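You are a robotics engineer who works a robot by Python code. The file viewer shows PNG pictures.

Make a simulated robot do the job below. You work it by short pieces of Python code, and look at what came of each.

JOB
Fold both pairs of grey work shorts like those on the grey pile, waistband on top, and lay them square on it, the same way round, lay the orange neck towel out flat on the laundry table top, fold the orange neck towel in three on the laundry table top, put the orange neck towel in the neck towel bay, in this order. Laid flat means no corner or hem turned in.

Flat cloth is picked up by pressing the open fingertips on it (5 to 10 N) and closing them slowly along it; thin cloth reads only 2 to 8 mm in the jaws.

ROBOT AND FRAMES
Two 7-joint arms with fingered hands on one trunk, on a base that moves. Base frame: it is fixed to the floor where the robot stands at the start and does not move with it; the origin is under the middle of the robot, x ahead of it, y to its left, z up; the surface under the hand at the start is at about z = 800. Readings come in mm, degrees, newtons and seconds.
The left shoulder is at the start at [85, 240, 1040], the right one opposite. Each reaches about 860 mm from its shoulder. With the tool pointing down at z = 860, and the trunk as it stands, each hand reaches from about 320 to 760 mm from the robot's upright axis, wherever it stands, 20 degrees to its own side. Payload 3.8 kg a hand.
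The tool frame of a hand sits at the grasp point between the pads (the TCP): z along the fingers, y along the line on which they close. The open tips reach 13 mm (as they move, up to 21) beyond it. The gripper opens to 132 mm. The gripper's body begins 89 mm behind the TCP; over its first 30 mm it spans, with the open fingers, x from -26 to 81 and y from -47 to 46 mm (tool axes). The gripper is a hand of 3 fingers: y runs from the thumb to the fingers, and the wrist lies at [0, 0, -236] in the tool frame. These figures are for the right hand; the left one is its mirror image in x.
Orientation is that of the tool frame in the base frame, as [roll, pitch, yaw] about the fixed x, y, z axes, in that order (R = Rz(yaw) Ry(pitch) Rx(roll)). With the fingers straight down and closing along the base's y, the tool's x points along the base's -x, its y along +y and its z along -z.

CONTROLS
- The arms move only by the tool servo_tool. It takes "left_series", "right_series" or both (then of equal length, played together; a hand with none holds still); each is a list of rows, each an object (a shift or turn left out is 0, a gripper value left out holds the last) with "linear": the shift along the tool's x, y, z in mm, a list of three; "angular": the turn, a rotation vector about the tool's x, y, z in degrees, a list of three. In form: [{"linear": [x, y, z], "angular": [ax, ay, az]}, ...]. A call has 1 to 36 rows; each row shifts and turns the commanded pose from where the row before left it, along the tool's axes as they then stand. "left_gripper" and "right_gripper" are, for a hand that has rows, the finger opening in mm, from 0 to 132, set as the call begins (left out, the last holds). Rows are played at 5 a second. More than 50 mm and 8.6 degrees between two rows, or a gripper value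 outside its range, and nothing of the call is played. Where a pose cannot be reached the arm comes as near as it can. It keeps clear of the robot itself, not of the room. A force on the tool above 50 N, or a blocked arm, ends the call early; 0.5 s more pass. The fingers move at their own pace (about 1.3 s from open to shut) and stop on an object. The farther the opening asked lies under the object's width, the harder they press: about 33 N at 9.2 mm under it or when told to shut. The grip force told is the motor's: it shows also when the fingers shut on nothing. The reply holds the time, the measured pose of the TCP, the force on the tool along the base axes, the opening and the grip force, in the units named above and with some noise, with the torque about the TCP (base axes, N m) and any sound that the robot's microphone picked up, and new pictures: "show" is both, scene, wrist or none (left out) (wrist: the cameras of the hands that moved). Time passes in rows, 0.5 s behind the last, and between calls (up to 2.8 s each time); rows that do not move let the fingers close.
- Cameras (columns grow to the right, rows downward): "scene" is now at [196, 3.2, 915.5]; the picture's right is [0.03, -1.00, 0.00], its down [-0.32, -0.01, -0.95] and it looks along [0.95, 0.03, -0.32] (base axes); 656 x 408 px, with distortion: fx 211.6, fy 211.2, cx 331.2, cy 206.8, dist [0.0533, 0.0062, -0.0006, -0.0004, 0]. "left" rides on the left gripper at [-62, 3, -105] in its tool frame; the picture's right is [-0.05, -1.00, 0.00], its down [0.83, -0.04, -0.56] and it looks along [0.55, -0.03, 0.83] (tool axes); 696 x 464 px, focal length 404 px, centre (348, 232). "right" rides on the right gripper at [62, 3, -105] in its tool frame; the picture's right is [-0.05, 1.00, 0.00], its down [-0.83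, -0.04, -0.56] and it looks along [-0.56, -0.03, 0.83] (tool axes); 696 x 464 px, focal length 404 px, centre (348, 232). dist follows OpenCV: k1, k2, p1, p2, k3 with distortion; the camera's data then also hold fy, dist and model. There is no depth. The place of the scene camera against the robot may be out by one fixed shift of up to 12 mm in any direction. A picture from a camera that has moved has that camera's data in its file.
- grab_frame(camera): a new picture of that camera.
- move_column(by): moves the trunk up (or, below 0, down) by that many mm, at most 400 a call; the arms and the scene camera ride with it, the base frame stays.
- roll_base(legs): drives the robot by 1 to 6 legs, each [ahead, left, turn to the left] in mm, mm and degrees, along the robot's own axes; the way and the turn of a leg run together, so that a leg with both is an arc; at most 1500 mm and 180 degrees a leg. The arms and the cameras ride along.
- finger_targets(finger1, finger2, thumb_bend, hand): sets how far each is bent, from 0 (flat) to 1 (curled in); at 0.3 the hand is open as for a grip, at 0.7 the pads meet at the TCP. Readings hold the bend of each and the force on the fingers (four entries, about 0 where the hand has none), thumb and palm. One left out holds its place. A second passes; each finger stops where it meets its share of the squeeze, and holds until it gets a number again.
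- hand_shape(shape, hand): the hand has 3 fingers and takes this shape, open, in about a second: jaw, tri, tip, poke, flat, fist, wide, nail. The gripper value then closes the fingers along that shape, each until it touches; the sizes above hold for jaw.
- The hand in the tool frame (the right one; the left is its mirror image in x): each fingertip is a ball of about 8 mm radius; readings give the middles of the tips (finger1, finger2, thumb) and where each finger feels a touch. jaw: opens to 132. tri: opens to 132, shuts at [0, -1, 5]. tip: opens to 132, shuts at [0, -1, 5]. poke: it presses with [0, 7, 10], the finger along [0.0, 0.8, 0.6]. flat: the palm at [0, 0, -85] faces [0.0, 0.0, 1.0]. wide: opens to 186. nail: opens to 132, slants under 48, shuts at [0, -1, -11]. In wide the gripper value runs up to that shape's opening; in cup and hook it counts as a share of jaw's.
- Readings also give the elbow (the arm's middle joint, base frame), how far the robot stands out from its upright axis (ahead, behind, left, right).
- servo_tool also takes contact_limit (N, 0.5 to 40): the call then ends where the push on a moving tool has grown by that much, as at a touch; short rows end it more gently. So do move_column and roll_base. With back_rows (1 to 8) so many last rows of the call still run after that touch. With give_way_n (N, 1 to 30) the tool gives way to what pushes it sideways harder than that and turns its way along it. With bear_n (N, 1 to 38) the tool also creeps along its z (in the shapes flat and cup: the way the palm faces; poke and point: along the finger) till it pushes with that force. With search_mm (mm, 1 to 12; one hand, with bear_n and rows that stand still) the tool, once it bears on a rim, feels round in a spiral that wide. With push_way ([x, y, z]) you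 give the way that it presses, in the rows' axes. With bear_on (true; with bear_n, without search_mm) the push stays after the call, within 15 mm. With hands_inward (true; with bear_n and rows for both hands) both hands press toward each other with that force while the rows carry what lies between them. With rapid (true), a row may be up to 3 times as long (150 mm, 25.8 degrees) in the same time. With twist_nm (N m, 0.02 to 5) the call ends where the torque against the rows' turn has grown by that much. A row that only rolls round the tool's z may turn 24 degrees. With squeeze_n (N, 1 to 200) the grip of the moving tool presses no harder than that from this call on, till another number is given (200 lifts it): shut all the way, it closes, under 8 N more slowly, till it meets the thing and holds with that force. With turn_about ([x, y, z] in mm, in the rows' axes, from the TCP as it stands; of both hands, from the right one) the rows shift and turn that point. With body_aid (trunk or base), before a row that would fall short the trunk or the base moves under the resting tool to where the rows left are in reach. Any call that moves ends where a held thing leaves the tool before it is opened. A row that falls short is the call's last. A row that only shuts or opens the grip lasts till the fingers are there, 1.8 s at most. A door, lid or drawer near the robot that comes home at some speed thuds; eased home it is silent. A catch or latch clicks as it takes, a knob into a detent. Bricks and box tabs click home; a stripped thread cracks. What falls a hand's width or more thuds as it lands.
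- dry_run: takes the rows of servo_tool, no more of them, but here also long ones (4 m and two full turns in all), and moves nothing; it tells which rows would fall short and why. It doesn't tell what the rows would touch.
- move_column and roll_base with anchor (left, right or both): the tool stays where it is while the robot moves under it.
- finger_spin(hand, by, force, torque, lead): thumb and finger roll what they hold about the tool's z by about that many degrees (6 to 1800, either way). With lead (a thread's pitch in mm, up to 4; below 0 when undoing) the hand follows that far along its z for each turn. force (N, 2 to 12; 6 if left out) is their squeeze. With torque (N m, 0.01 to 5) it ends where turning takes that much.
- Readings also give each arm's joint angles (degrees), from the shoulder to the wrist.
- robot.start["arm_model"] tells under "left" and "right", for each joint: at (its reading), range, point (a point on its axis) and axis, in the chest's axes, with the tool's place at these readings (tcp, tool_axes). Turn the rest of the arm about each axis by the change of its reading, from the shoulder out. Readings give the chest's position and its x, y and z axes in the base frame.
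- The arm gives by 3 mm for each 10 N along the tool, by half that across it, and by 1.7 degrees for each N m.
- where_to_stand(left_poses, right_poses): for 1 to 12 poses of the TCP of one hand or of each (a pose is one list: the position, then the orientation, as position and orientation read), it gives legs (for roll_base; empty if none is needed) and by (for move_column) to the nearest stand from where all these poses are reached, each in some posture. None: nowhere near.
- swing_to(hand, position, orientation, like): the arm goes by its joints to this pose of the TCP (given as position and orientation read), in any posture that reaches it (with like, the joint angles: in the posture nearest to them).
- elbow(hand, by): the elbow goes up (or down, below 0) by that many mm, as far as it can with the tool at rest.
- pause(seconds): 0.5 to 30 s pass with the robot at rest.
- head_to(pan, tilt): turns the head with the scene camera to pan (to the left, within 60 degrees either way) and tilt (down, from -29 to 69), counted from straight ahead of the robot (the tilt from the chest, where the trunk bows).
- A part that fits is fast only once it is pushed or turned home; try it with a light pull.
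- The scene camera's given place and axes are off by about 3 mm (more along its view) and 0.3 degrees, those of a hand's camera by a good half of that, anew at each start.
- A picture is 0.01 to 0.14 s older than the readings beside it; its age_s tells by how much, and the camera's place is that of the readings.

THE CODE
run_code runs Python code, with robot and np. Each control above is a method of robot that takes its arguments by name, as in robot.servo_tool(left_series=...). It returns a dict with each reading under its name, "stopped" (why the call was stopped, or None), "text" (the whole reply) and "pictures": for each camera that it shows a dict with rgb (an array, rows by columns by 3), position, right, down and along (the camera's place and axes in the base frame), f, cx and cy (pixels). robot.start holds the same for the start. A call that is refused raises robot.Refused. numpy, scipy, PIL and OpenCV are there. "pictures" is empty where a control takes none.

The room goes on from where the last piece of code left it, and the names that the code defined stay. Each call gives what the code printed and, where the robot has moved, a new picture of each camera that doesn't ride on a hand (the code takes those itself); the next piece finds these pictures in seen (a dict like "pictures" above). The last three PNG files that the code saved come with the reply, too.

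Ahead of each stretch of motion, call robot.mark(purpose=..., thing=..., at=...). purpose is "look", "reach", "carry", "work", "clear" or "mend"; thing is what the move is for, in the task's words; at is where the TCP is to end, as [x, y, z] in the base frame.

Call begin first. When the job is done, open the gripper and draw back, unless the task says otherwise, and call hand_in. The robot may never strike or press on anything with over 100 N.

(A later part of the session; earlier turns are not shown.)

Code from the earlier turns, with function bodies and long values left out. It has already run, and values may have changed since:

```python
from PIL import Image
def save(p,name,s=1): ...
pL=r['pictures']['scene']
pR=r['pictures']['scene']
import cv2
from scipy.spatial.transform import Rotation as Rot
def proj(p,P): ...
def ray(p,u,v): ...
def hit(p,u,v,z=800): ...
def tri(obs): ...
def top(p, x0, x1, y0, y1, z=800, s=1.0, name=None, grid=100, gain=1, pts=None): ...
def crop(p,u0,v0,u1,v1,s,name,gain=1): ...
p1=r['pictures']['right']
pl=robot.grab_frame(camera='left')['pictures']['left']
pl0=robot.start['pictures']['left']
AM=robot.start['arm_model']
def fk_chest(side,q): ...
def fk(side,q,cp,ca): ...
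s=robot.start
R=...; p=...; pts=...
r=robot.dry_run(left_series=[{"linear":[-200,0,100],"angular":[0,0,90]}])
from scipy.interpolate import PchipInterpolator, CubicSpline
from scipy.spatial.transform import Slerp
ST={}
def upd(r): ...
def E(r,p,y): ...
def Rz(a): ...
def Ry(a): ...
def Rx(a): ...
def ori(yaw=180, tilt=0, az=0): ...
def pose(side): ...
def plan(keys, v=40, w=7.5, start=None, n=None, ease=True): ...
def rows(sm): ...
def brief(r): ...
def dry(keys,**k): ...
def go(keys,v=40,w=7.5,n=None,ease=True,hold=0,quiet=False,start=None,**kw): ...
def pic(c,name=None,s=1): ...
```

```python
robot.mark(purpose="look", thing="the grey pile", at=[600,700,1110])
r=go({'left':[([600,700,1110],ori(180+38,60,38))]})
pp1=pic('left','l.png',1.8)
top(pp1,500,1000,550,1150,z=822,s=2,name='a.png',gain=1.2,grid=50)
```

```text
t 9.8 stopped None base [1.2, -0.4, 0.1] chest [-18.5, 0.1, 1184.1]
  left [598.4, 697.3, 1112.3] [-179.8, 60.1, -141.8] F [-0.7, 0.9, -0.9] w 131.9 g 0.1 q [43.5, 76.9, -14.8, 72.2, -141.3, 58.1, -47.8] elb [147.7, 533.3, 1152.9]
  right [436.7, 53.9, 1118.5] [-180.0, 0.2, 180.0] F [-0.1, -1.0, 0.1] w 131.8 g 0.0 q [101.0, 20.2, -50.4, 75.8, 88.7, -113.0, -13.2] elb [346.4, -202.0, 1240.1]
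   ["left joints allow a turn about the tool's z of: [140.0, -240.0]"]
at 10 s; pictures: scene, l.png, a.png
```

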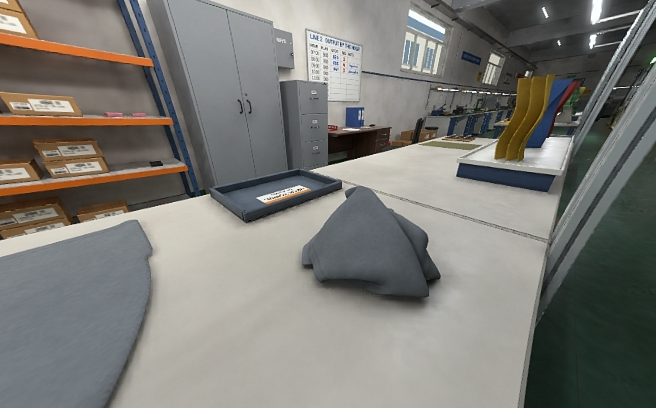

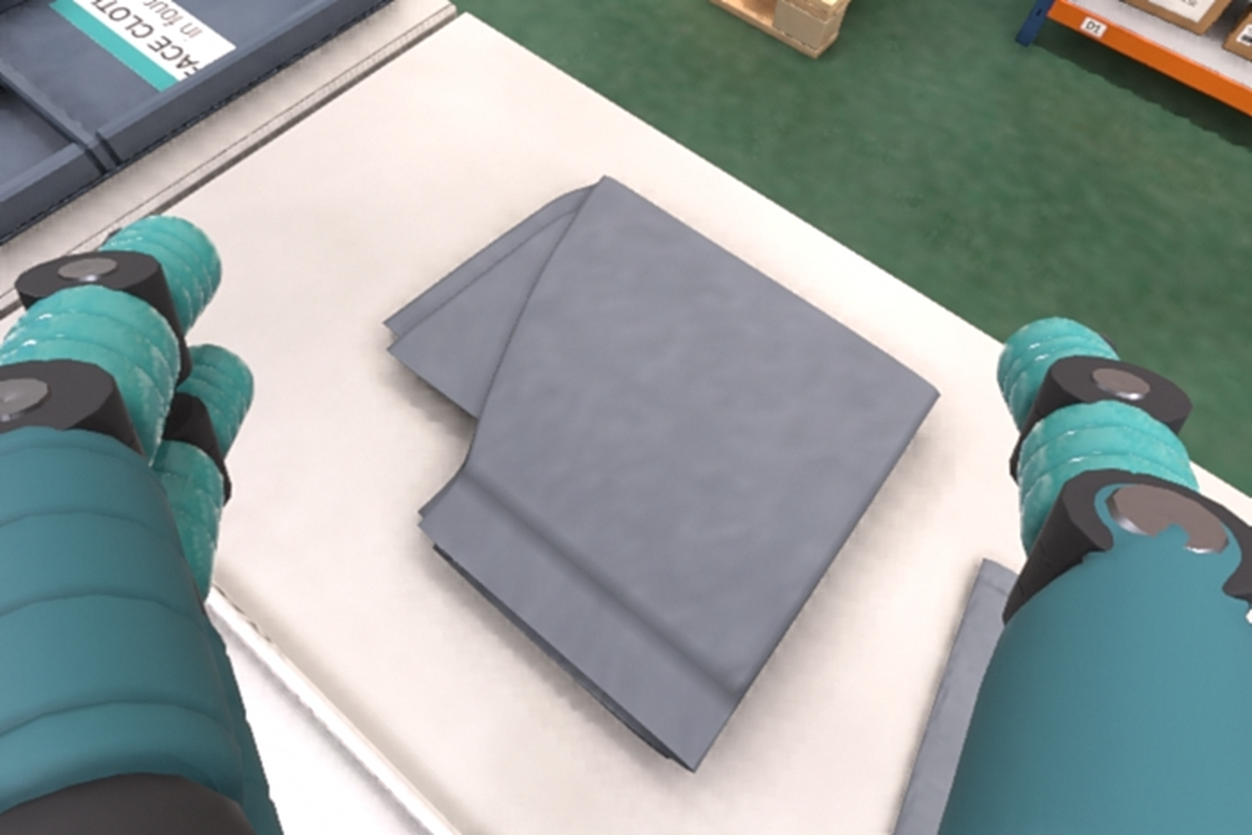

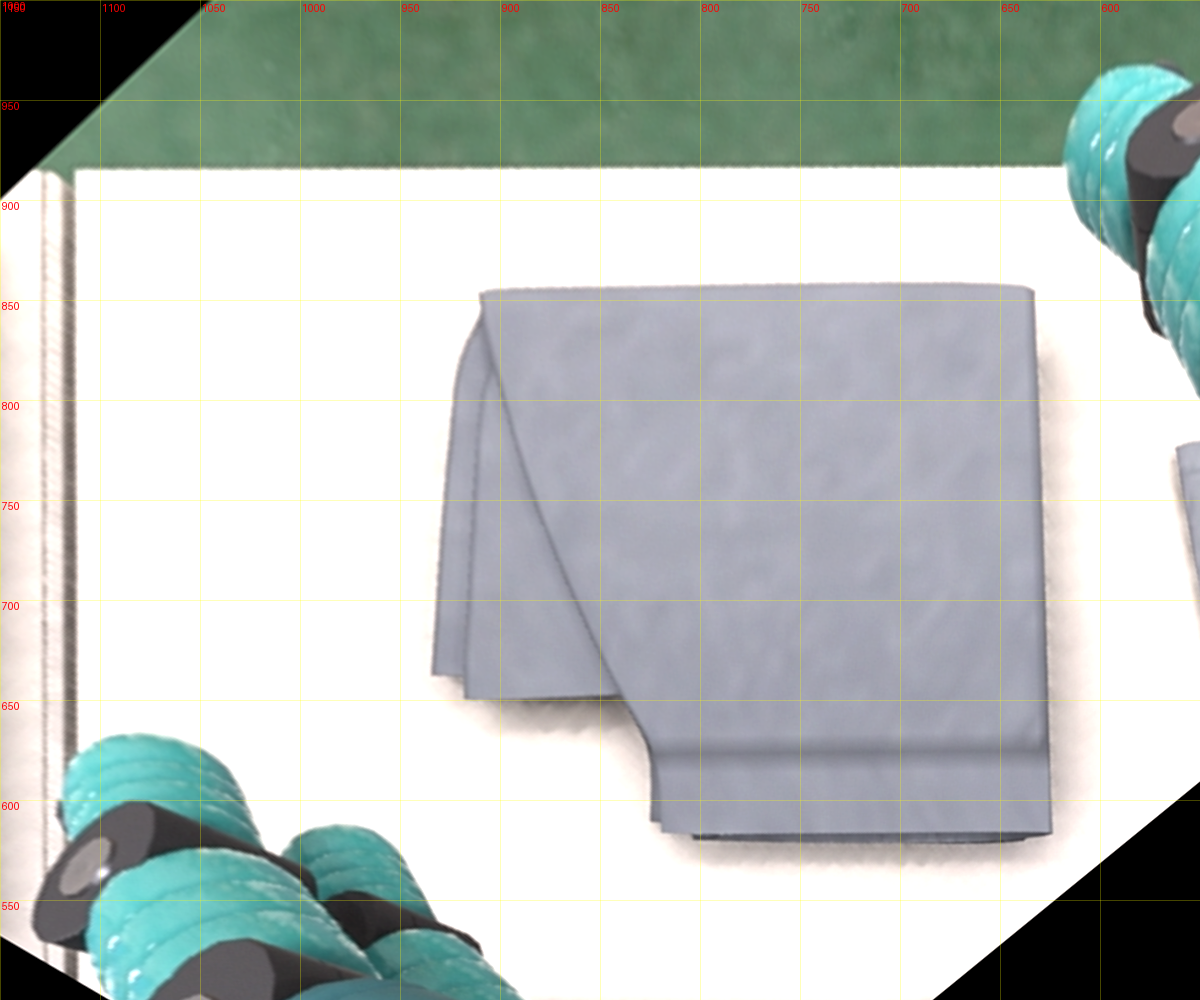

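```python
p0=robot.start['pictures']['right']; s0=robot.start['pictures']['scene']
F={'innerR':[(p0,494,402),(p1,467.7,319)],'innerL':[(p0,556,394),(p1,516.3,313)],'outerR':[(p0,267,426),(p1,280.4,341.7)],'crotch':[(p0,542,275),(p1,497.7,203.7)]}
for k,o in F.items(): print(k,tri(o))
for z in (790,800,810):
    print(z,'far edge',[hit(p,u,v,z)[0].round() for p,u,v in [(p0,175,459),(p0,555,447),(p1,174.5,376.5),(p1,583,364),(pp1,462/1.8,13/1.8),(pp1,990/1.8,338/1.8),(s0,390,168.3),(pL,400,181),(pR,160,203.5)]])
    print(z,'near edge',[hit(p,u,v,z)[0].round() for p,u,v in [(pl0,0,64),(pl0,370,84),(pl,0,41),(pl,370,60),(pL,137,400),(pR,520,400)]])
a=top(p0,300,1000,-200,650,z=804,s=1);b=top(p1,300,1000,-200,650,z=804,s=1);c=top(pL,300,1000,-200,650,z=804,s=1)
g=lambda im:cv2.cvtColor(im,cv2.COLOR_RGB2GRAY)
Image.fromarray(np.stack([g(a),g(b),g(c)],-1)).resize((1275,1050)).save('a.png')
```

```text
innerR (array([813.46021382, 204.88307796, 810.8836878 ]), [array([0., 0.]), array([-0., -0.])])
innerL (array([809.8344461 , 276.748991  , 805.79437567]), [array([-1.1,  0.4]), array([ 0.8, -0.4])])
outerR (array([841.80924467, -69.35550439, 815.17916754]), [array([-1.3, -0.1]), array([1.1, 0.1])])
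crotch (array([623.6358424 , 220.79214657, 807.9621823 ]), [array([-0.7,  0.4]), array([ 0.5, -0.3])])
790 far edge [np.float64(962.0), np.float64(957.0), np.float64(947.0), np.float64(953.0), np.float64(940.0), np.float64(945.0), np.float64(1084.0), np.float64(997.0), np.float64(1005.0)]
790 near edge [np.float64(137.0), np.float64(137.0), np.float64(136.0), np.float64(138.0), np.float64(132.0), np.float64(136.0)]
800 far edge [np.float64(942.0), np.float64(938.0), np.float64(934.0), np.float64(939.0), np.float64(931.0), np.float64(935.0), np.float64(1013.0), np.float64(968.0), np.float64(976.0)]
800 near edge [np.float64(139.0), np.float64(140.0), np.float64(138.0), np.float64(140.0), np.float64(134.0), np.float64(138.0)]
810 far edge [np.float64(923.0), np.float64(919.0), np.float64(921.0), np.float64(926.0), np.float64(922.0), np.float64(926.0), np.float64(942.0), np.float64(939.0), np.float64(946.0)]
810 near edge [np.float64(142.0), np.float64(142.0), np.float64(140.0), np.float64(142.0), np.float64(136.0), np.float64(139.0)]
at 10 s; pictures: a.png
```

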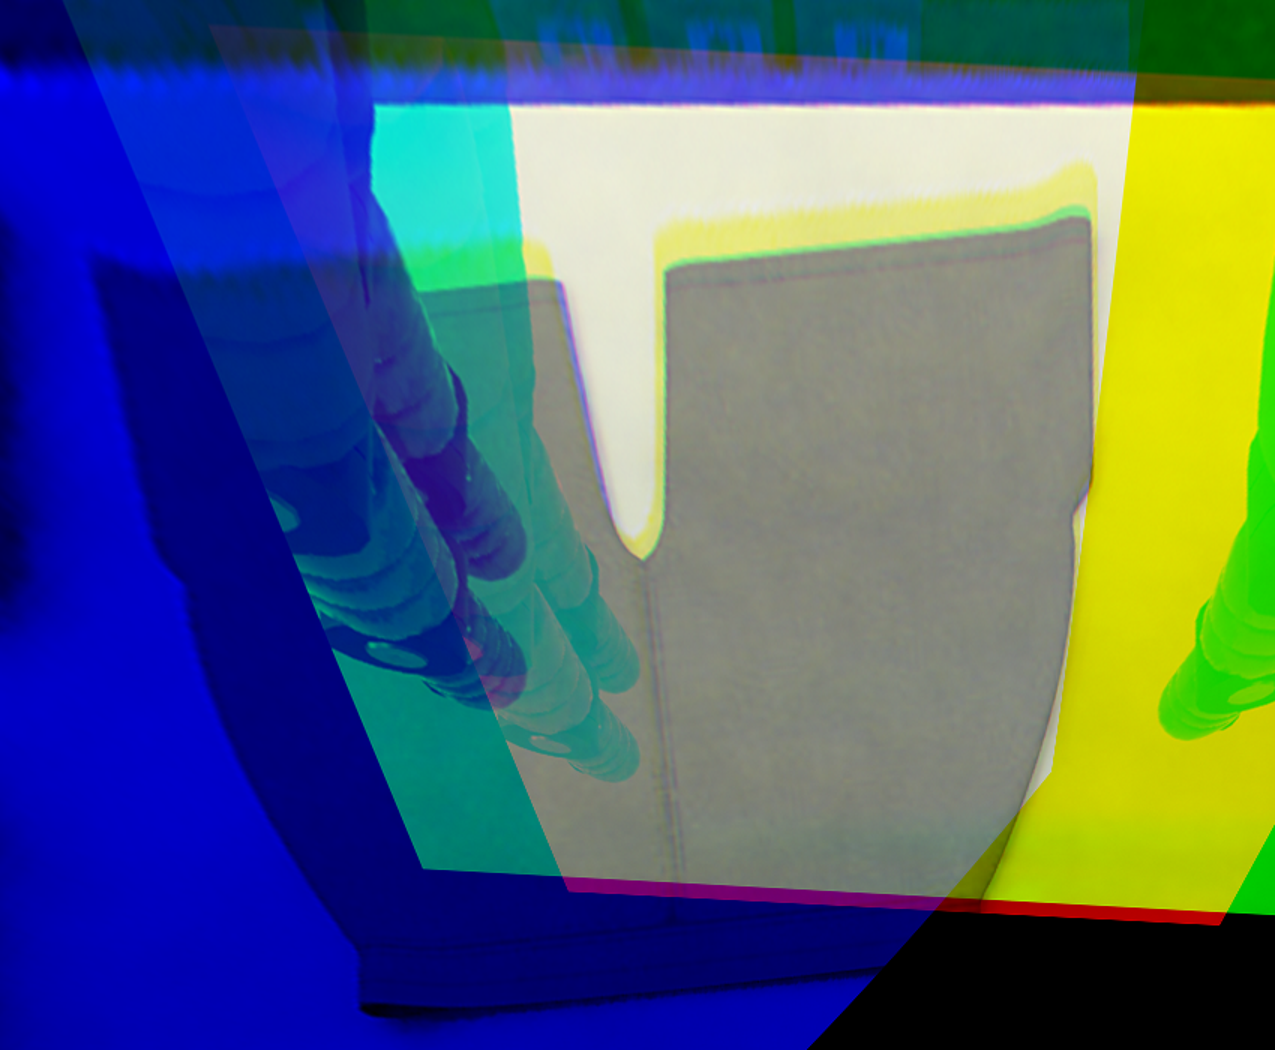

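```python
from scipy.optimize import least_squares
def shifted(p,d):
    q=dict(p);q['position']=p['position']+np.array(d);return q
W={'crotch':np.array([623.6,220.8,808]),'innerR':np.array([818,205.5,808]),'innerL':np.array([807,275.5,808])}
obs=[(pL,'crotch',424.5,232),(pL,'innerR',458,208),(pL,'innerL',431,201),(s0,'crotch',231,187.3),(s0,'innerR',273,171.8),(s0,'innerL',243,172.3)]
def res(d):
    o=[]
    for p,k,u,v in obs: o+=list(proj(shifted(p,d),W[k])-[u,v])
    for p,u,v in [(s0,390,168.3),(pL,400,181),(pR,160,203.5)]: o.append((hit(shifted(p,d),u,v,802)[0]-933)/10)
    for p,u,v in [(pL,137,400),(pR,520,400)]: o.append((hit(shifted(p,d),u,v,802)[0]-140)/2)
    return o
f=least_squares(res,[0,0,-9]);print(f.x,np.round(f.fun,1))
DS=f.x.copy()
def fix(p):
    h=ST['robot x, y, heading'][2]; return shifted(p,Rz(h).apply(DS))
def pic(c,name=None,s=1):
    p=robot.grab_frame(camera=c)['pictures'][c]
    if c=='scene': p=fix(p)
    if name: save(p,name,s)
    return p
pLc=fix(pL);pRc=fix(pR);s0c=fix(s0)
for k,o in {'nearR':[(pp1,693/1.8,770/1.8),(pLc,180+845/7,130+402/7)],'farR':[(pp1,939/1.8,395/1.8),(pLc,180+1178/7,130+275/7)],'nearL':[(pp1,419/1.8,524/1.8),(pLc,180+623/7,130+312/7)],'farL':[(pp1,605/1.8,177/1.8),(pLc,180+895/7,130+208/7)]}.items(): print(k,tri(o))
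a=top(pLc,250,950,-150,650,z=808,s=1.5,name='a.png',grid=50)
a=top(s0c,250,950,-150,650,z=808,s=1.5,name='b.png',grid=50)
a=top(p0,250,950,-150,650,z=808,s=1.5,name='c.png',grid=50)
```

```text
[ 2.73380734  2.16161653 -8.81566834] [-1.4 -0.6  1.6 -0.5  0.8  0.6  1.6 -1.1 -3.7 -0.2  0.8 -0.4  0.6  0.6
  1.4 -0.8  1. ]
nearR (array([585.7185628 , 623.83877245, 820.66963303]), [array([ 2. , -0.7]), array([-0.6,  0.1])])
farR (array([844.81508048, 634.38586352, 832.6400532 ]), [array([-0.7,  0.3]), array([ 0.1, -0.1])])
nearL (array([584.10286114, 817.84869087, 825.07005201]), [array([-0.7,  0.2]), array([0.2, 0. ])])
farL (array([848.09628927, 903.92554393, 828.79000476]), [array([ 0.7, -0.2]), array([-0.2,  0.1])])
at 10 s; pictures: a.png, b.png, c.png
```

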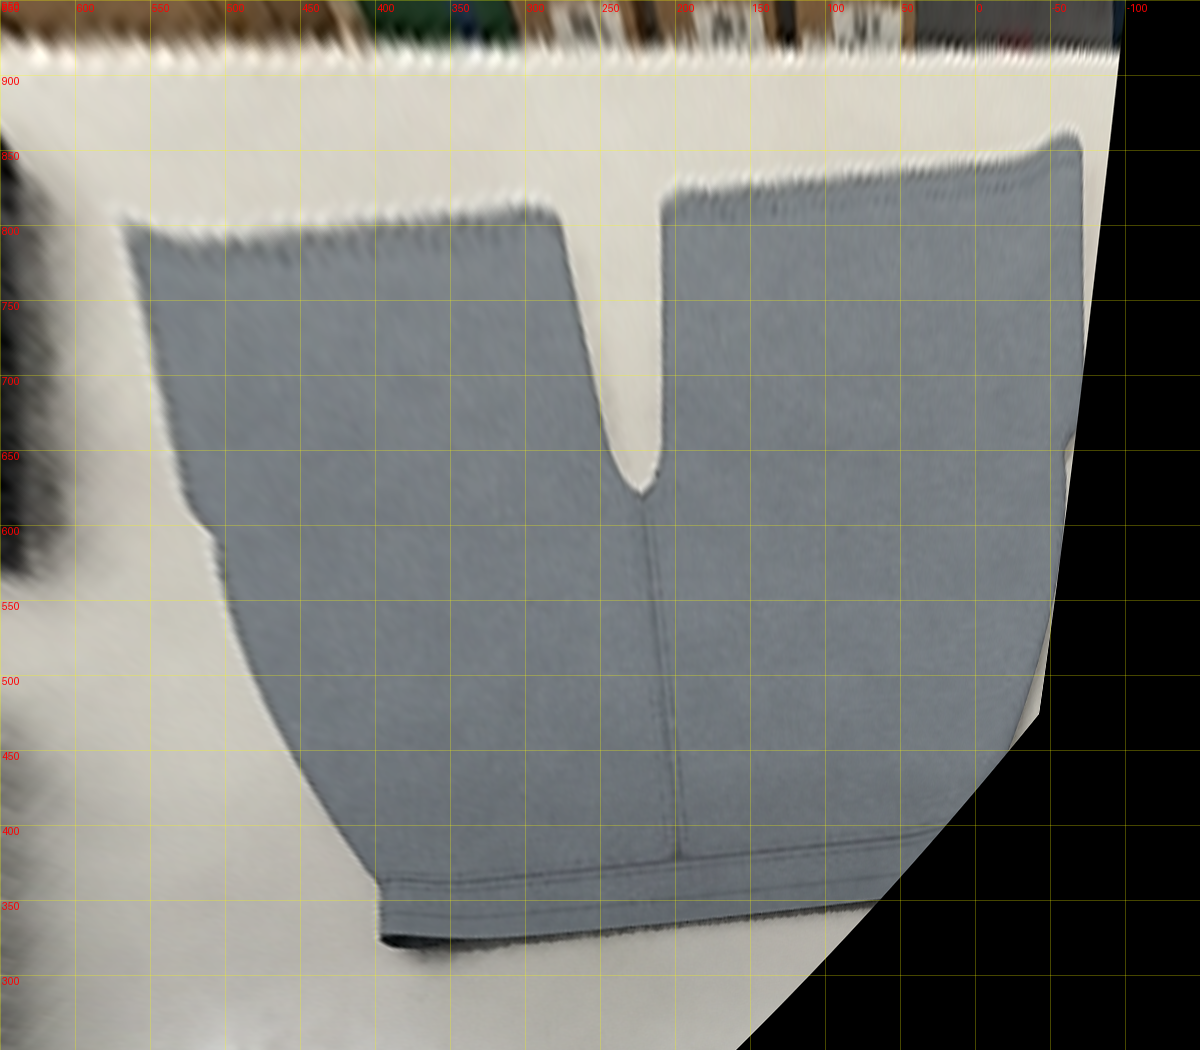

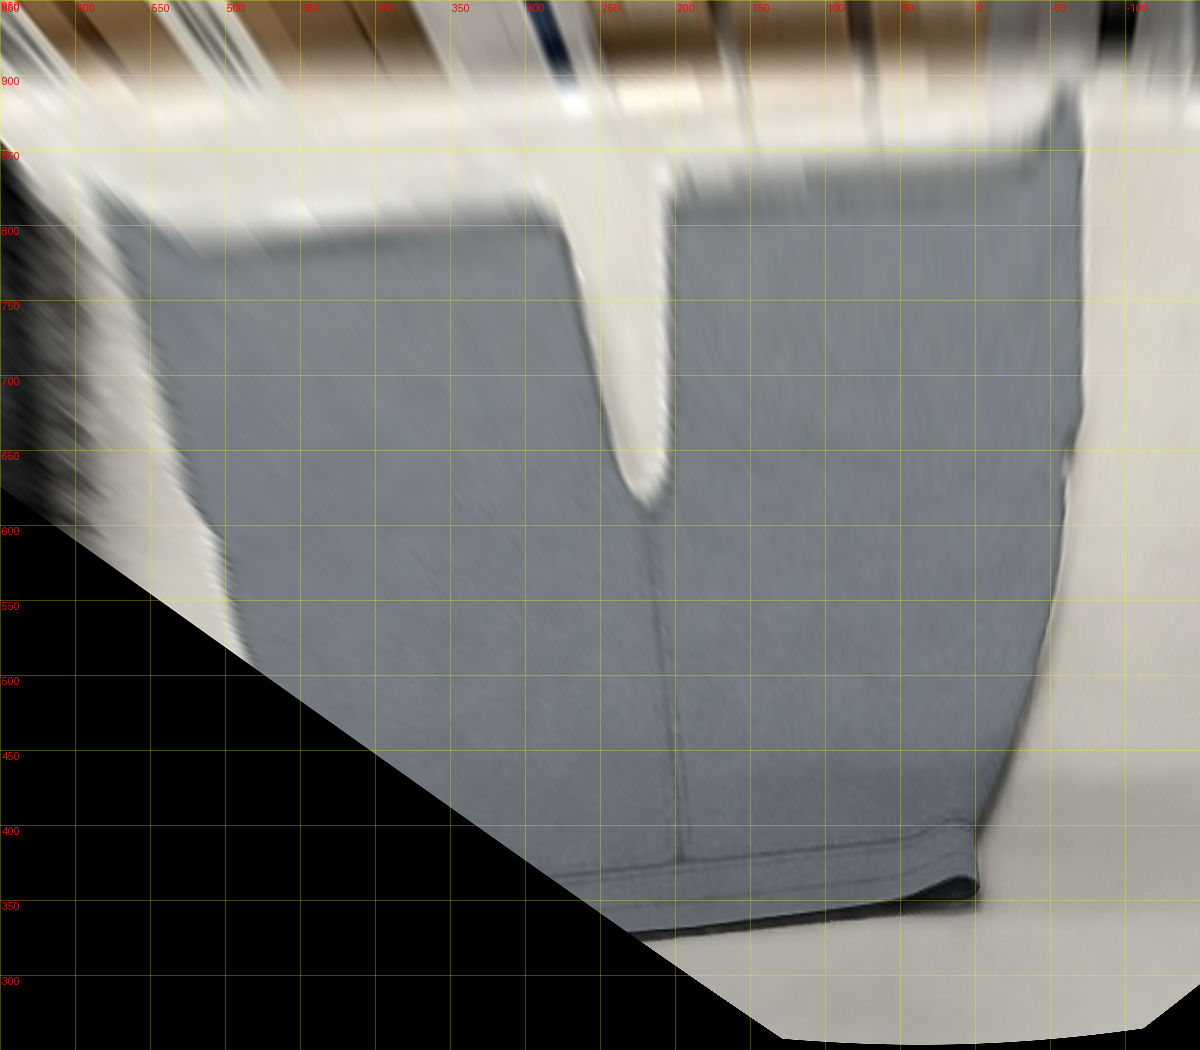

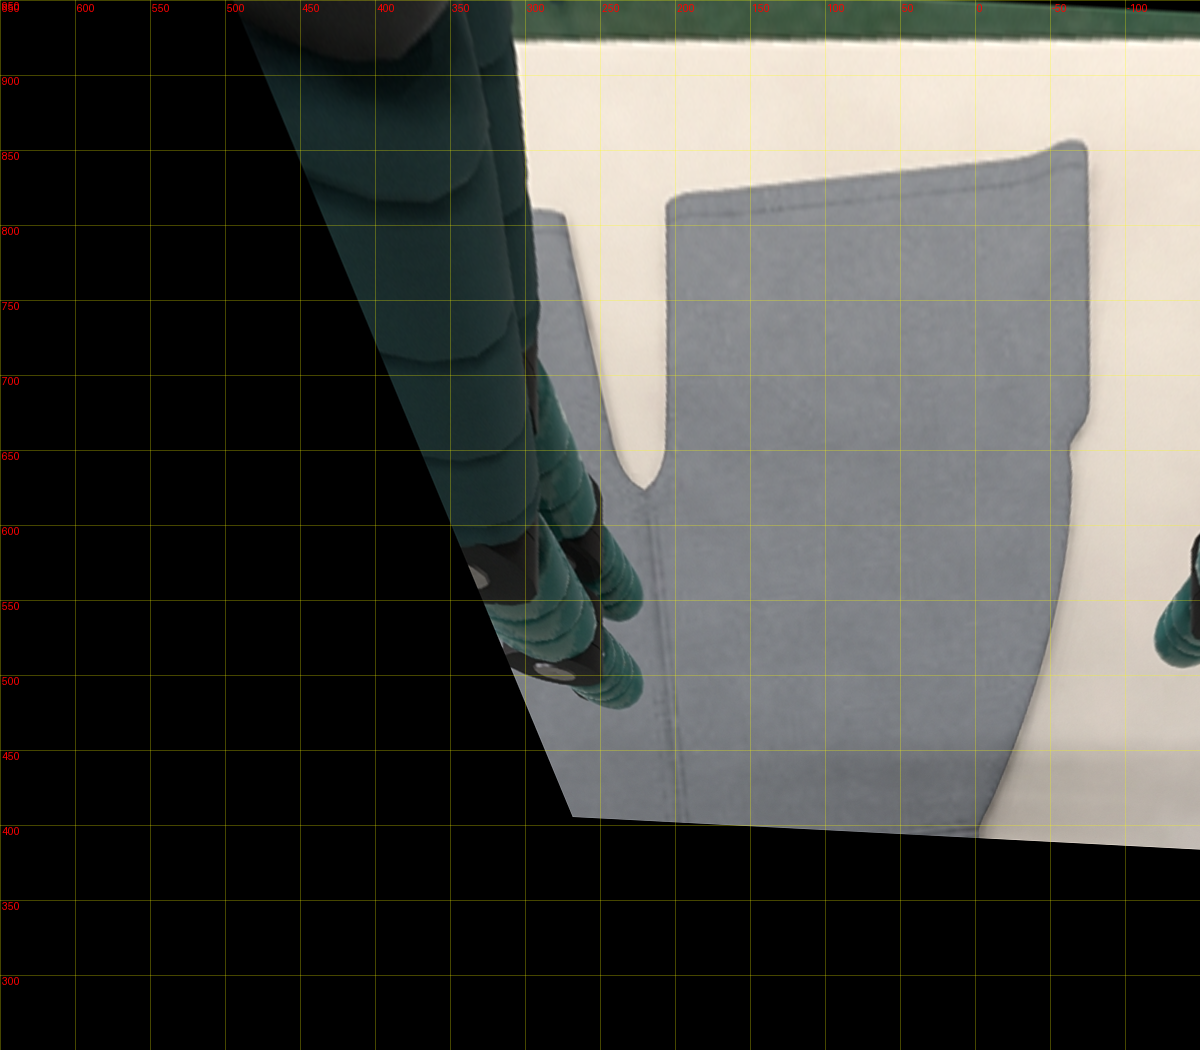

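```python
robot.mark(purpose="reach", thing="first pair of grey work shorts", at=[810,-60,815])
r=upd(robot.roll_base(legs=[[0,-125,0]])); brief(r); pR2=fix(r['pictures']['scene']); save(pR2,'b.png',2)
r=upd(robot.move_column(by=-132)); brief(r); print(r['chest axes'], r['stands out'])
RL=ori(180+3,38,3); RR=ori(180+3)
dry({'left':[([760,150,950],ori(180+10,45,10)),([810,-58,870],RL),([810,-58,812],RL)],'right':[([400,-20,940],RR),([382,14,880],RR),([382,14,822],RR)]})
```

```text
t 11.8 stopped None base [0.7, -122.2, 0.2] chest [-18.7, -125.0, 1183.3]
  left [597.5, 571.8, 1111.3] [-179.9, 60.2, -141.8] F [0.5, -0.9, -0.6] w 131.9 g 0.2 q [43.4, 77.0, -14.7, 72.3, -141.3, 58.1, -47.7] elb [148.7, 414.1, 1153.9]
  right [435.5, -70.0, 1119.6] [-180.0, 0.2, 179.9] F [-0.1, -0.2, -0.4] w 131.8 g 0.0 q [101.0, 20.2, -50.4, 75.8, 88.7, -113.0, -13.2] elb [342.2, -328.2, 1237.0]
t 14.6 stopped None base [0.7, -122.4, 0.2] chest [47.4, -124.7, 1048.7]
  left [597.9, 573.0, 979.7] [-179.5, 60.0, -141.5] F [-1.1, 0.4, -0.2] w 131.9 g 0.0 q [13.6, 102.6, 15.0, 85.2, -127.9, 48.4, -29.9] elb [138.0, 429.9, 1092.8]
  right [435.1, -70.7, 988.1] [179.9, 0.1, 179.9] F [-0.1, -0.2, 0.7] w 131.8 g 0.0 q [122.1, 28.1, -50.3, 91.1, 95.4, -115.0, 1.9] elb [414.8, -340.9, 1093.1]
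[[0.8736, -0.0001, -0.4867], [0.0001, 1.0, 0.0], [0.4867, 0.0, 0.8736]] [662.0, 280.0, 775.0, 303.0]
21 rows; left hand would fall short: row 18 (row 18: the arm would meet the other arm; short by 9.0 mm and 0.0 degrees; another posture of the arm reaches the last pose; with body_aid the robot looks for a place from which the rows are in reach)
left fingertips at the last pose, as now bent (base frame): [[818.0, 17.0, 814.0], [800.0, 16.0, 799.0], [816.0, -133.0, 807.0]]
right fingertips at the last pose, as now bent (base frame): [[367.0, 88.0, 816.0], [391.0, 89.0, 816.0], [387.0, -61.0, 817.0]]
at 15 s; pictures: scene, b.png
```

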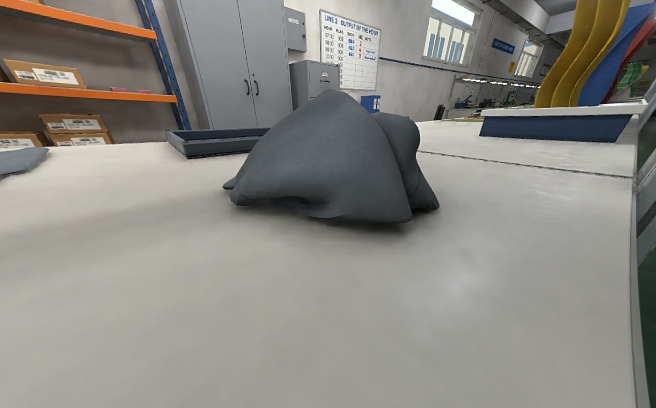

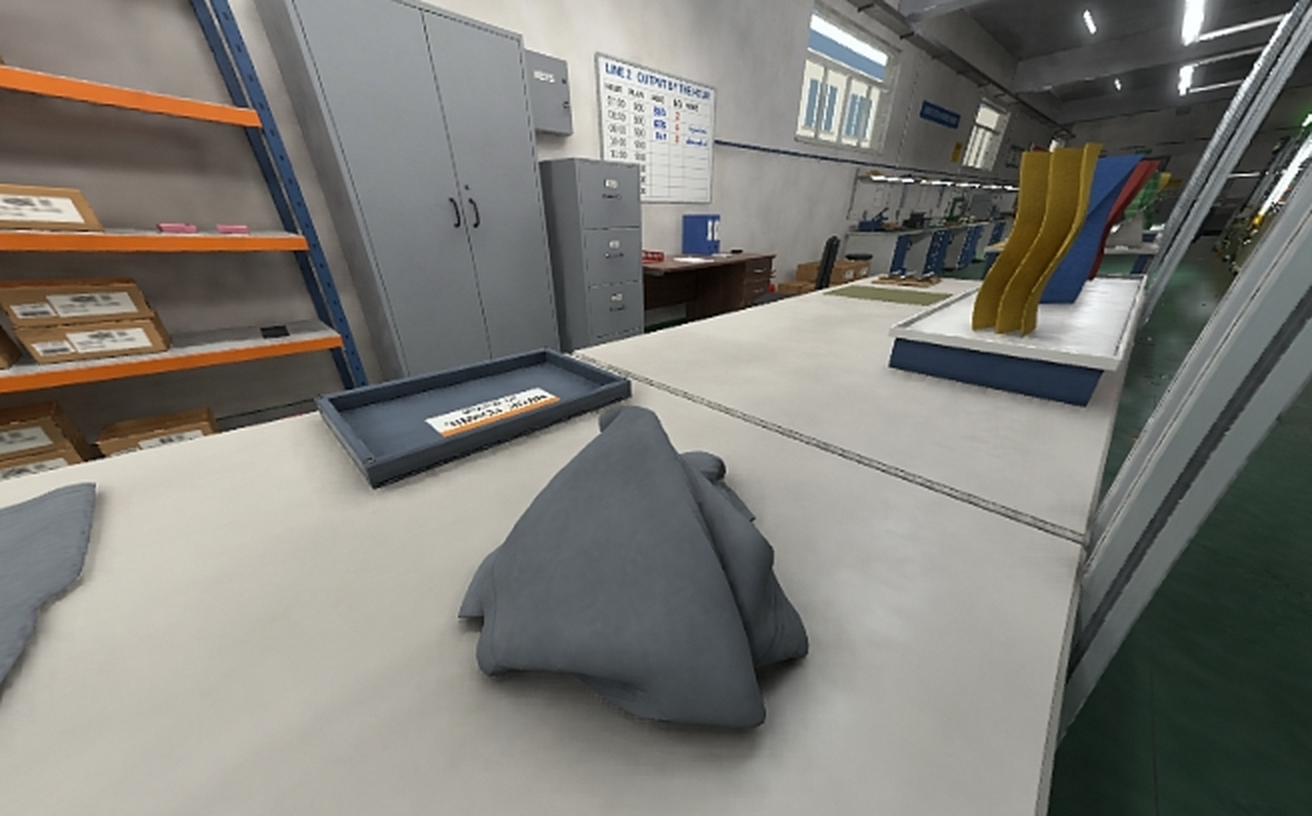

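```python
def shk(keys,d): return {s:[(None if p is None else np.array(p,float)-d,R) for p,R in k] for s,k in keys.items()}
RB=ori(2,33,2); RA=ori(183,5,93)
def K1(): return {'left':[([480,400,980],ori(200,25,30)),([420,150,940],ori(186,8,80)),([382,12,880],RA),([382,12,822],RA)],
      'right':[([520,-150,1000],ori(100,10,0)),([720,-100,950],ori(20,30,2)),([812,-60,870],RB),([812,-60,815],RB)]}
for y0 in (30,60,100):
    print(y0); dry(shk(K1(),np.array([0,y0+122.4,0])))
```

```text
30
29 rows; every row is in reach
left fingertips at the last pose, as now bent (base frame): [[390.0, -65.0, 821.0], [366.0, -66.0, 821.0], [385.0, -214.0, 808.0]]
right fingertips at the last pose, as now bent (base frame): [[829.0, -285.0, 817.0], [809.0, -286.0, 804.0], [813.0, -137.0, 811.0]]
60
29 rows; every row is in reach
left fingertips at the last pose, as now bent (base frame): [[390.0, -95.0, 821.0], [366.0, -96.0, 821.0], [386.0, -244.0, 809.0]]
right fingertips at the last pose, as now bent (base frame): [[829.0, -316.0, 817.0], [809.0, -316.0, 804.0], [813.0, -167.0, 811.0]]
100
29 rows; every row is in reach
left fingertips at the last pose, as now bent (base frame): [[390.0, -135.0, 821.0], [366.0, -136.0, 821.0], [386.0, -284.0, 808.0]]
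right fingertips at the last pose, as now bent (base frame): [[829.0, -355.0, 817.0], [809.0, -356.0, 804.0], [813.0, -207.0, 811.0]]
at 15 s; pictures: scene
```

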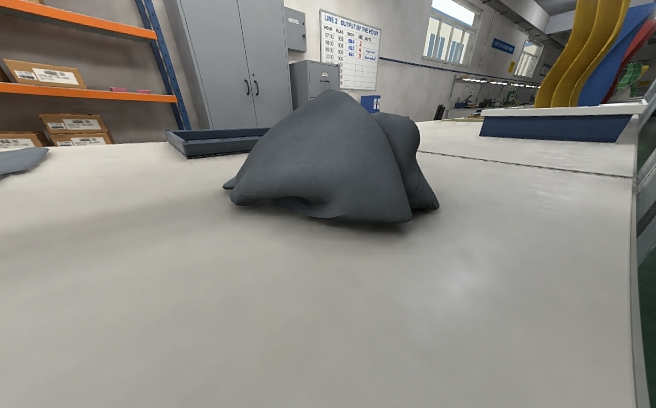

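```python
pR3=fix(seen['scene'])
r=upd(robot.roll_base(legs=[[0,200,0]])); brief(r)
r=upd(robot.head_to(pan=5,tilt=15))
r=go({'left':[([520,420,985],ori(200,25,30))],'right':[([560,-120,1030],ori(100,28,-75))]},left_gripper=56,right_gripper=56)
ph1=pic('right','a.png',1.6)
r=go({'left':[([420,150,940],ori(186,8,80)),([382,12,860],RA)],'right':[([740,-90,950],ori(20,30,2)),([812,-60,855],RB)]})
print(r['left_fingertips'],r['right_fingertips'])
pa=pic('left','l.png',1.5);pb=pic('right','r.png',1.5)
```

```text
t 17.3 stopped None base [-1.1, 73.7, 0.0] chest [46.4, 75.5, 1048.4]
  left [597.5, 772.7, 980.6] [-179.4, 60.0, -141.5] F [-0.5, 0.5, 0.3] w 131.9 g 0.0 q [13.7, 102.6, 14.9, 85.2, -127.9, 48.3, -29.8] elb [137.7, 632.1, 1092.0]
  right [436.2, 130.1, 986.5] [-180.0, 0.1, 179.9] F [0.3, 0.3, 0.1] w 131.8 g 0.0 q [122.1, 28.1, -50.3, 91.1, 95.4, -115.0, 1.9] elb [416.2, -138.6, 1091.9]
t 21.9 stopped None base [-1.1, 73.9, 0.0] chest [46.3, 75.0, 1048.9]
  left [521.3, 420.4, 983.5] [175.2, 24.6, -161.0] F [-0.2, 0.1, 0.0] w 55.6 g 0.1 q [5.4, 134.6, 32.0, 110.0, -77.2, 70.3, -24.0] elb [189.9, 535.1, 1242.8]
  right [559.9, -122.3, 1029.5] [177.3, 27.7, 99.5] F [-1.2, -0.2, 0.6] w 55.1 g 0.0 q [148.8, 54.8, -99.9, 86.1, 100.7, -106.5, 44.7] elb [351.4, -251.0, 1232.1]
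   ["left joints allow a turn about the tool's z of: [150.0, -200.0]", "right joints allow a turn about the tool's z of: [130.0, -210.0]"]
t 24.5 stopped None base [-1.1, 73.9, 0.0] chest [46.2, 75.0, 1048.1]
  left [451.2, 248.1, 961.6] [172.7, 9.3, -170.4] F [-0.2, 0.8, 0.0] w 55.6 g 0.0 q [-40.5, 146.5, 93.6, 109.8, -75.1, 95.3, -9.3] elb [296.2, 487.3, 1186.6]
  right [689.7, -100.8, 982.5] [164.3, -13.9, 42.3] F [-0.8, -1.0, 0.0] w 55.1 g 0.0 q [138.3, 56.4, -96.1, 71.7, 98.0, -77.8, 93.5] elb [371.6, -268.6, 1186.1]
   ['left hand out of reach, approached as far as the arm can: row 10 (row 10: joint 2 at its end (1 is at the shoulder); short by 17.0 mm and 1.0 degrees)', "left joints allow a turn about the tool's z of: [160.0, -180.0]", "right joints allow a turn about the tool's z of: [80.0, -260.0]"]
[[-11.9, 36.0, 5.5], [12.4, 36.4, 5.1], [-0.6, -37.4, 3.6]] [[12.0, 35.5, 5.4], [-11.9, 35.8, 5.1], [0.1, -37.3, 3.7]]
at 25 s; pictures: scene, a.png, l.png, r.png
```

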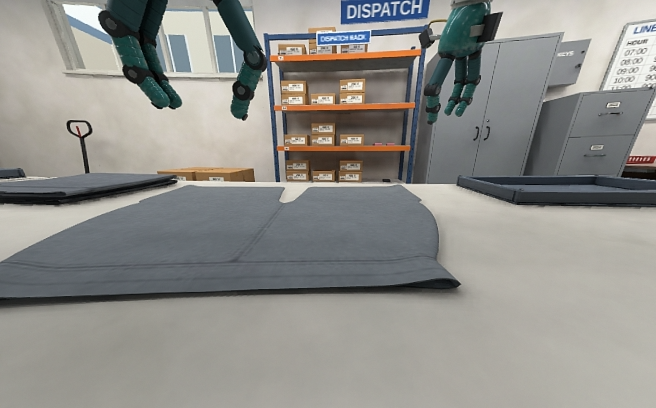

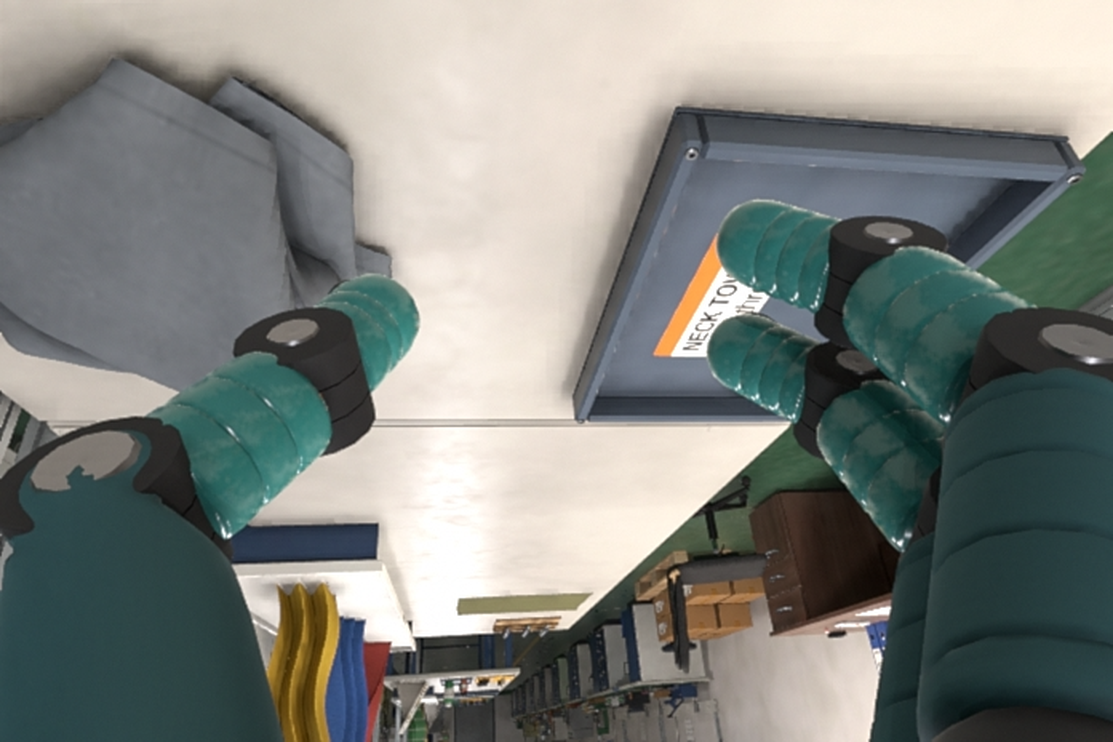

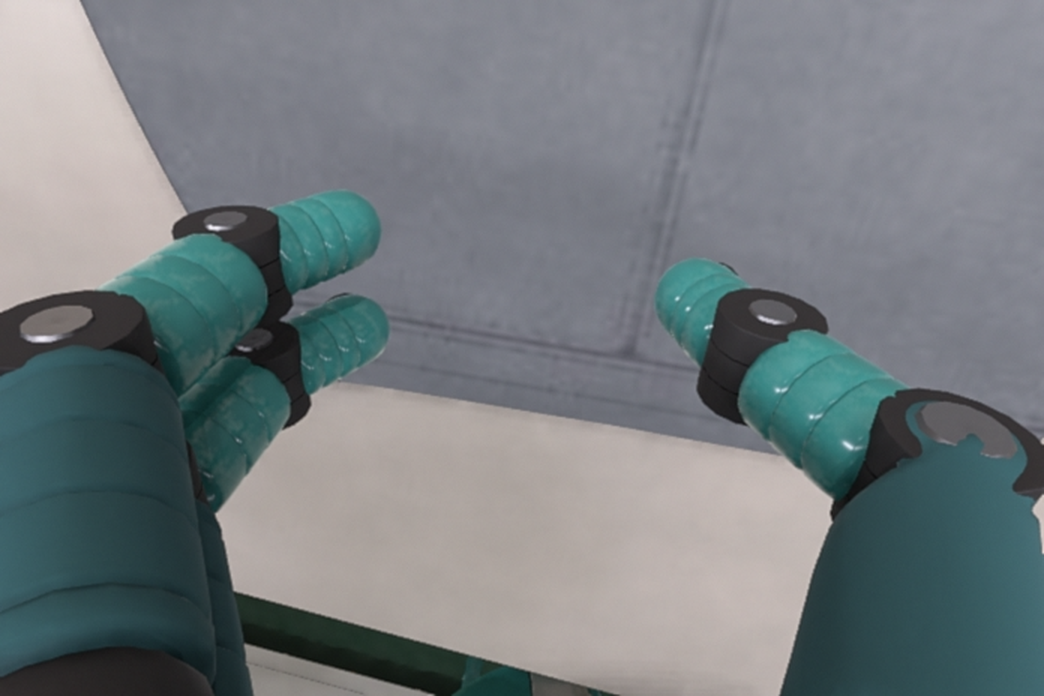

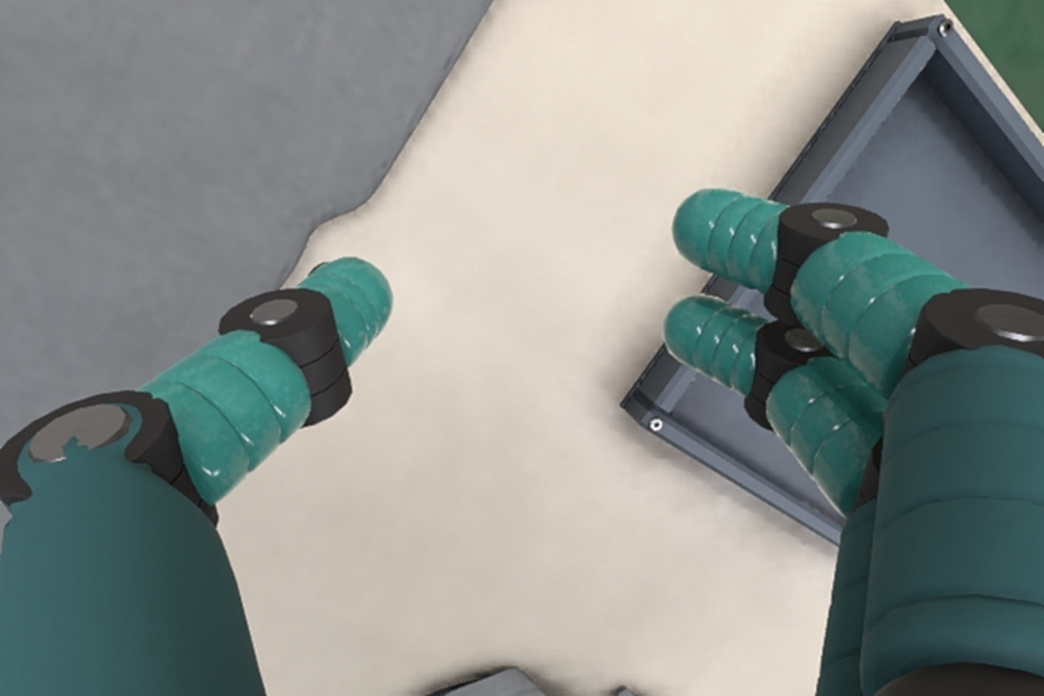

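```python
RNG=np.array(AM['left']['range'])
def chest(): return np.array(ST['chest position'],float),np.array(ST['chest axes'],float)
def ik(side,p,R,q0,ch=None,reg=1e-3):
    cp,ca=ch or chest(); Rm=R.as_matrix(); q0=np.clip(np.array(q0,float),RNG[:,0]+.01,RNG[:,1]-.01)
    def f(q):
        a,B,_=fk(side,q,cp,ca)
        return np.r_[a-p,Rot.from_matrix(B@Rm.T).as_rotvec()*300,(q-q0)*reg]
    s=least_squares(f,q0,bounds=(RNG[:,0],RNG[:,1]),max_nfev=60)
    return s.x,np.linalg.norm(s.fun[:6])
def family(side,p,R,n=25,ch=None,seed=0):
    rs=np.random.RandomState(seed);out=[]
    for i in range(n):
        q,e=ik(side,np.array(p,float),R,RNG[:,0]+rs.rand(7)*(RNG[:,1]-RNG[:,0]),ch)
        if e<1: out.append(q)
    out.sort(key=lambda q:(q[5]>0,q[0]))
    for q in out:
        el=fk(side,q,*(ch or chest()))[2][3]
        print(q.round(),'elb',el.round(),'margin',np.min(np.r_[q-RNG[:,0],RNG[:,1]-q]).round())
    return out
_=family('left',[382,12,860],RA)
dry({'left':[([420,150,930],ori(186,8,80)),([382,12,860],RA)],'right':[([750,-85,930],ori(20,30,2)),([812,-60,855],RB)]})
```

```text
[ 107.   21.  -56.  103.   84. -115. -165.] elb [410. 273. 997.] margin 0.0
[ 109.   22.  -58.  103.   85. -113. -165.] elb [ 412.  276. 1007.] margin 2.0
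[ 139.   31.  -91.  103.  109.  -79. -169.] elb [ 396.  281. 1170.] margin 3.0
[ 165.   22. -122.  103.  139.  -53.  172.] elb [ 317.  218. 1279.] margin 0.0
[111.  23. -60. 103. -93. 110.  15.] elb [ 414.  279. 1019.] margin 5.0
[113.  24. -62. 103. -91. 108.  15.] elb [ 415.  281. 1028.] margin 7.0
[133.  30. -85. 103. -76.  85.  13.] elb [ 406.  286. 1140.] margin 30.0
[ 147.   30. -101.  103.  -64.   70.    7.] elb [ 378.  268. 1208.] margin 23.0
9 rows; left hand would fall short: row 1, 2, 3, 4, 5, 6, 7, 8, 9 (row 1: joint 2 at its end (1 is at the shoulder); short by 14.0 mm and 1.0 degrees; another posture of the arm reaches the last pose; with body_aid the robot looks for a place from which the rows are in reach)
left fingertips at the last pose, as now bent (base frame): [[394.0, 49.0, 860.0], [370.0, 47.0, 860.0], [386.0, -25.0, 855.0]]
right fingertips at the last pose, as now bent (base frame): [[827.0, -96.0, 858.0], [807.0, -97.0, 845.0], [814.0, -24.0, 852.0]]
at 25 s; pictures: scene
```

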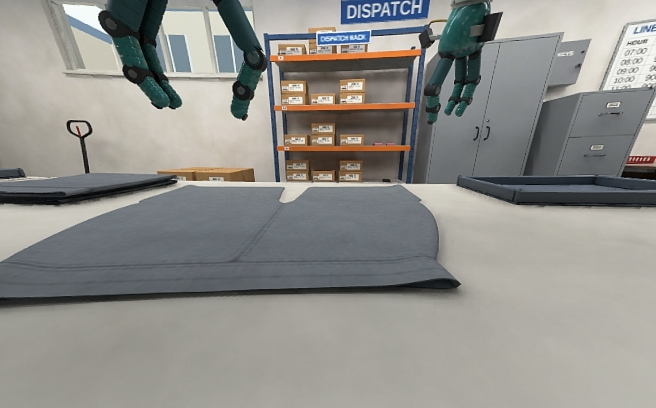

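```python
qa=np.array(ST['left_joint angles']);qb=np.array([135,31,-87,103,-75,84,12.])
for t in np.linspace(0,1,7):
    p,R,pts=fk('left',qa+(qb-qa)*t,*chest()); print(p.round(),pts[3].round())
try:
    r=upd(robot.swing_to(hand='left',position=[395,60,930],orientation=list(RA.as_euler('xyz',degrees=True)),like=list(qb))); brief(r)
except robot.Refused as e: print('refused',e)
```

```text
[451. 248. 962.] [ 296.  486. 1183.]
[ 470.  405. 1019.] [ 198.  560. 1206.]
[460. 486. 990.] [ 144.  617. 1134.]
[484. 425. 916.] [ 184.  622. 1031.]
[499. 247. 886.] [295. 556. 985.]
[444.  75. 887.] [ 393.  431. 1037.]
[392.  17. 864.] [ 402.  286. 1153.]
refused it found no way there; nothing moved
at 25 s; pictures: scene
```

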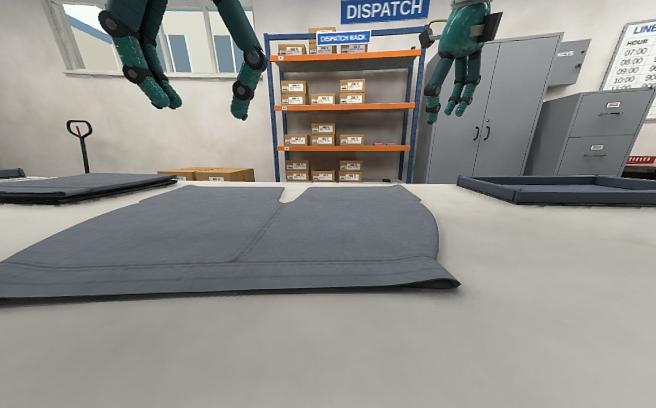

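```python
for P in ([420,200,930],[440,280,930],[450,330,930],[450,380,930]):
    q,e=ik('left',np.array(P,float),RA,[105,50,-55,105,-75,90,10],reg=1e-2); print(q.round(),e)
    try:
        r=upd(robot.swing_to(hand='left',position=P,orientation=list(RA.as_euler('xyz',degrees=True)),like=list(q))); brief(r); break
    except robot.Refused as e: print('refused',e)
dry({'left':[([400,100,900],RA),([382,12,860],RA)],'right':[([750,-85,930],ori(20,30,2)),([812,-60,855],RB)]})
```

```text
[114.  60. -57. 118. -77. 108.  -1.] 0.0004278347882928872
t 30.4 stopped None base [-1.1, 73.9, 0.0] chest [46.4, 75.2, 1048.3]
  left [420.0, 199.7, 929.9] [174.9, 0.1, -177.1] F [0.1, -0.4, -0.1] w 55.6 g 0.1 q [113.2, 59.3, -56.2, 118.2, -76.9, 108.4, -0.5] elb [373.6, 461.8, 1093.3]
  right [689.8, -100.8, 982.6] [164.2, -13.8, 42.4] F [1.4, 0.5, -0.2] w 55.1 g 0.0 q [139.1, 56.4, -97.7, 71.7, 99.0, -77.1, 93.3] elb [368.1, -270.1, 1189.6]
8 rows; every row is in reach
left fingertips at the last pose, as now bent (base frame): [[392.0, 49.0, 859.0], [368.0, 48.0, 859.0], [384.0, -24.0, 853.0]]
right fingertips at the last pose, as now bent (base frame): [[827.0, -96.0, 858.0], [807.0, -97.0, 845.0], [814.0, -24.0, 852.0]]
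at 30 s; pictures: scene
```

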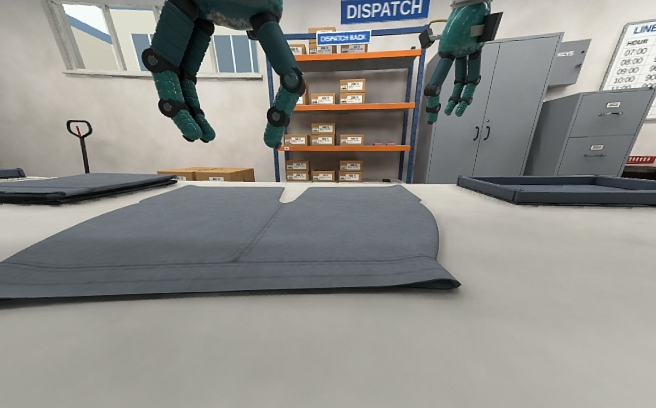

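```python
class Short(Exception): pass
def go(keys,v=40,w=7.5,n=None,ease=True,hold=0,quiet=False,start=None,check=True,**kw):
    sm=plan(keys,v=v,w=w,n=n,ease=ease,start=start); a={s:rows(sm[s])+[{"linear":[0,0,0]}]*hold for s in sm}
    N=len(next(iter(a.values())))
    if check:
        s2=sm if len(next(iter(sm.values())))<=37 else plan(keys,v=v,w=w,n=36,ease=ease,start=start)
        d=robot.dry_run(**{s+'_series':rows(s2[s]) for s in s2})
        if 'every row is in reach' not in d['text']: raise Short(d['text'])
    for i in range(0,N,36):
        r=upd(robot.servo_tool(**{s+'_series':a[s][i:i+36] for s in a},**kw))
        if r['stopped'] or 'out of reach' in r['text']: break
    if not quiet: brief(r)
    return r
def tips(side):
    p,R=pose(side); return (R.apply(np.array(ST[side+'_fingertips']))+p).round(1)
r=go({'left':[([400,90,900],RA),([380,18,842],RA)],'right':[([765,-75,920],ori(15,30,2)),([815,-52,838],RB)]})
print(tips('left'),tips('right'))
pa=pic('left','l.png',1.5);pb=pic('right','r.png',1.5)
```

```text
t 32.6 stopped None base [-1.1, 73.9, 0.0] chest [46.2, 75.2, 1048.6]
  left [380.9, 17.5, 841.4] [175.0, 0.0, -177.1] F [-0.6, -0.3, -0.2] w 55.6 g 0.0 q [122.6, 29.3, -76.6, 104.9, -83.8, 92.7, 15.1] elb [414.7, 295.8, 1085.2]
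  right [815.8, -50.9, 839.2] [179.9, -33.2, 1.8] F [-0.3, 0.5, 0.2] w 55.1 g 0.0 q [121.4, 34.9, -98.0, 40.8, 91.5, -51.8, 125.8] elb [416.1, -178.9, 1075.4]
   ["left joints allow a turn about the tool's z of: [180.0, -160.0]", "right joints allow a turn about the tool's z of: [40.0, -290.0]"]
[[390.9  54.4 839.1]
 [366.7  53.5 839.5]
 [383.4 -19.4 834.6]] [[829.9 -86.  841.3]
 [809.7 -86.9 828.5]
 [816.8 -13.6 836.1]]
at 33 s; pictures: scene, l.png, r.png
```

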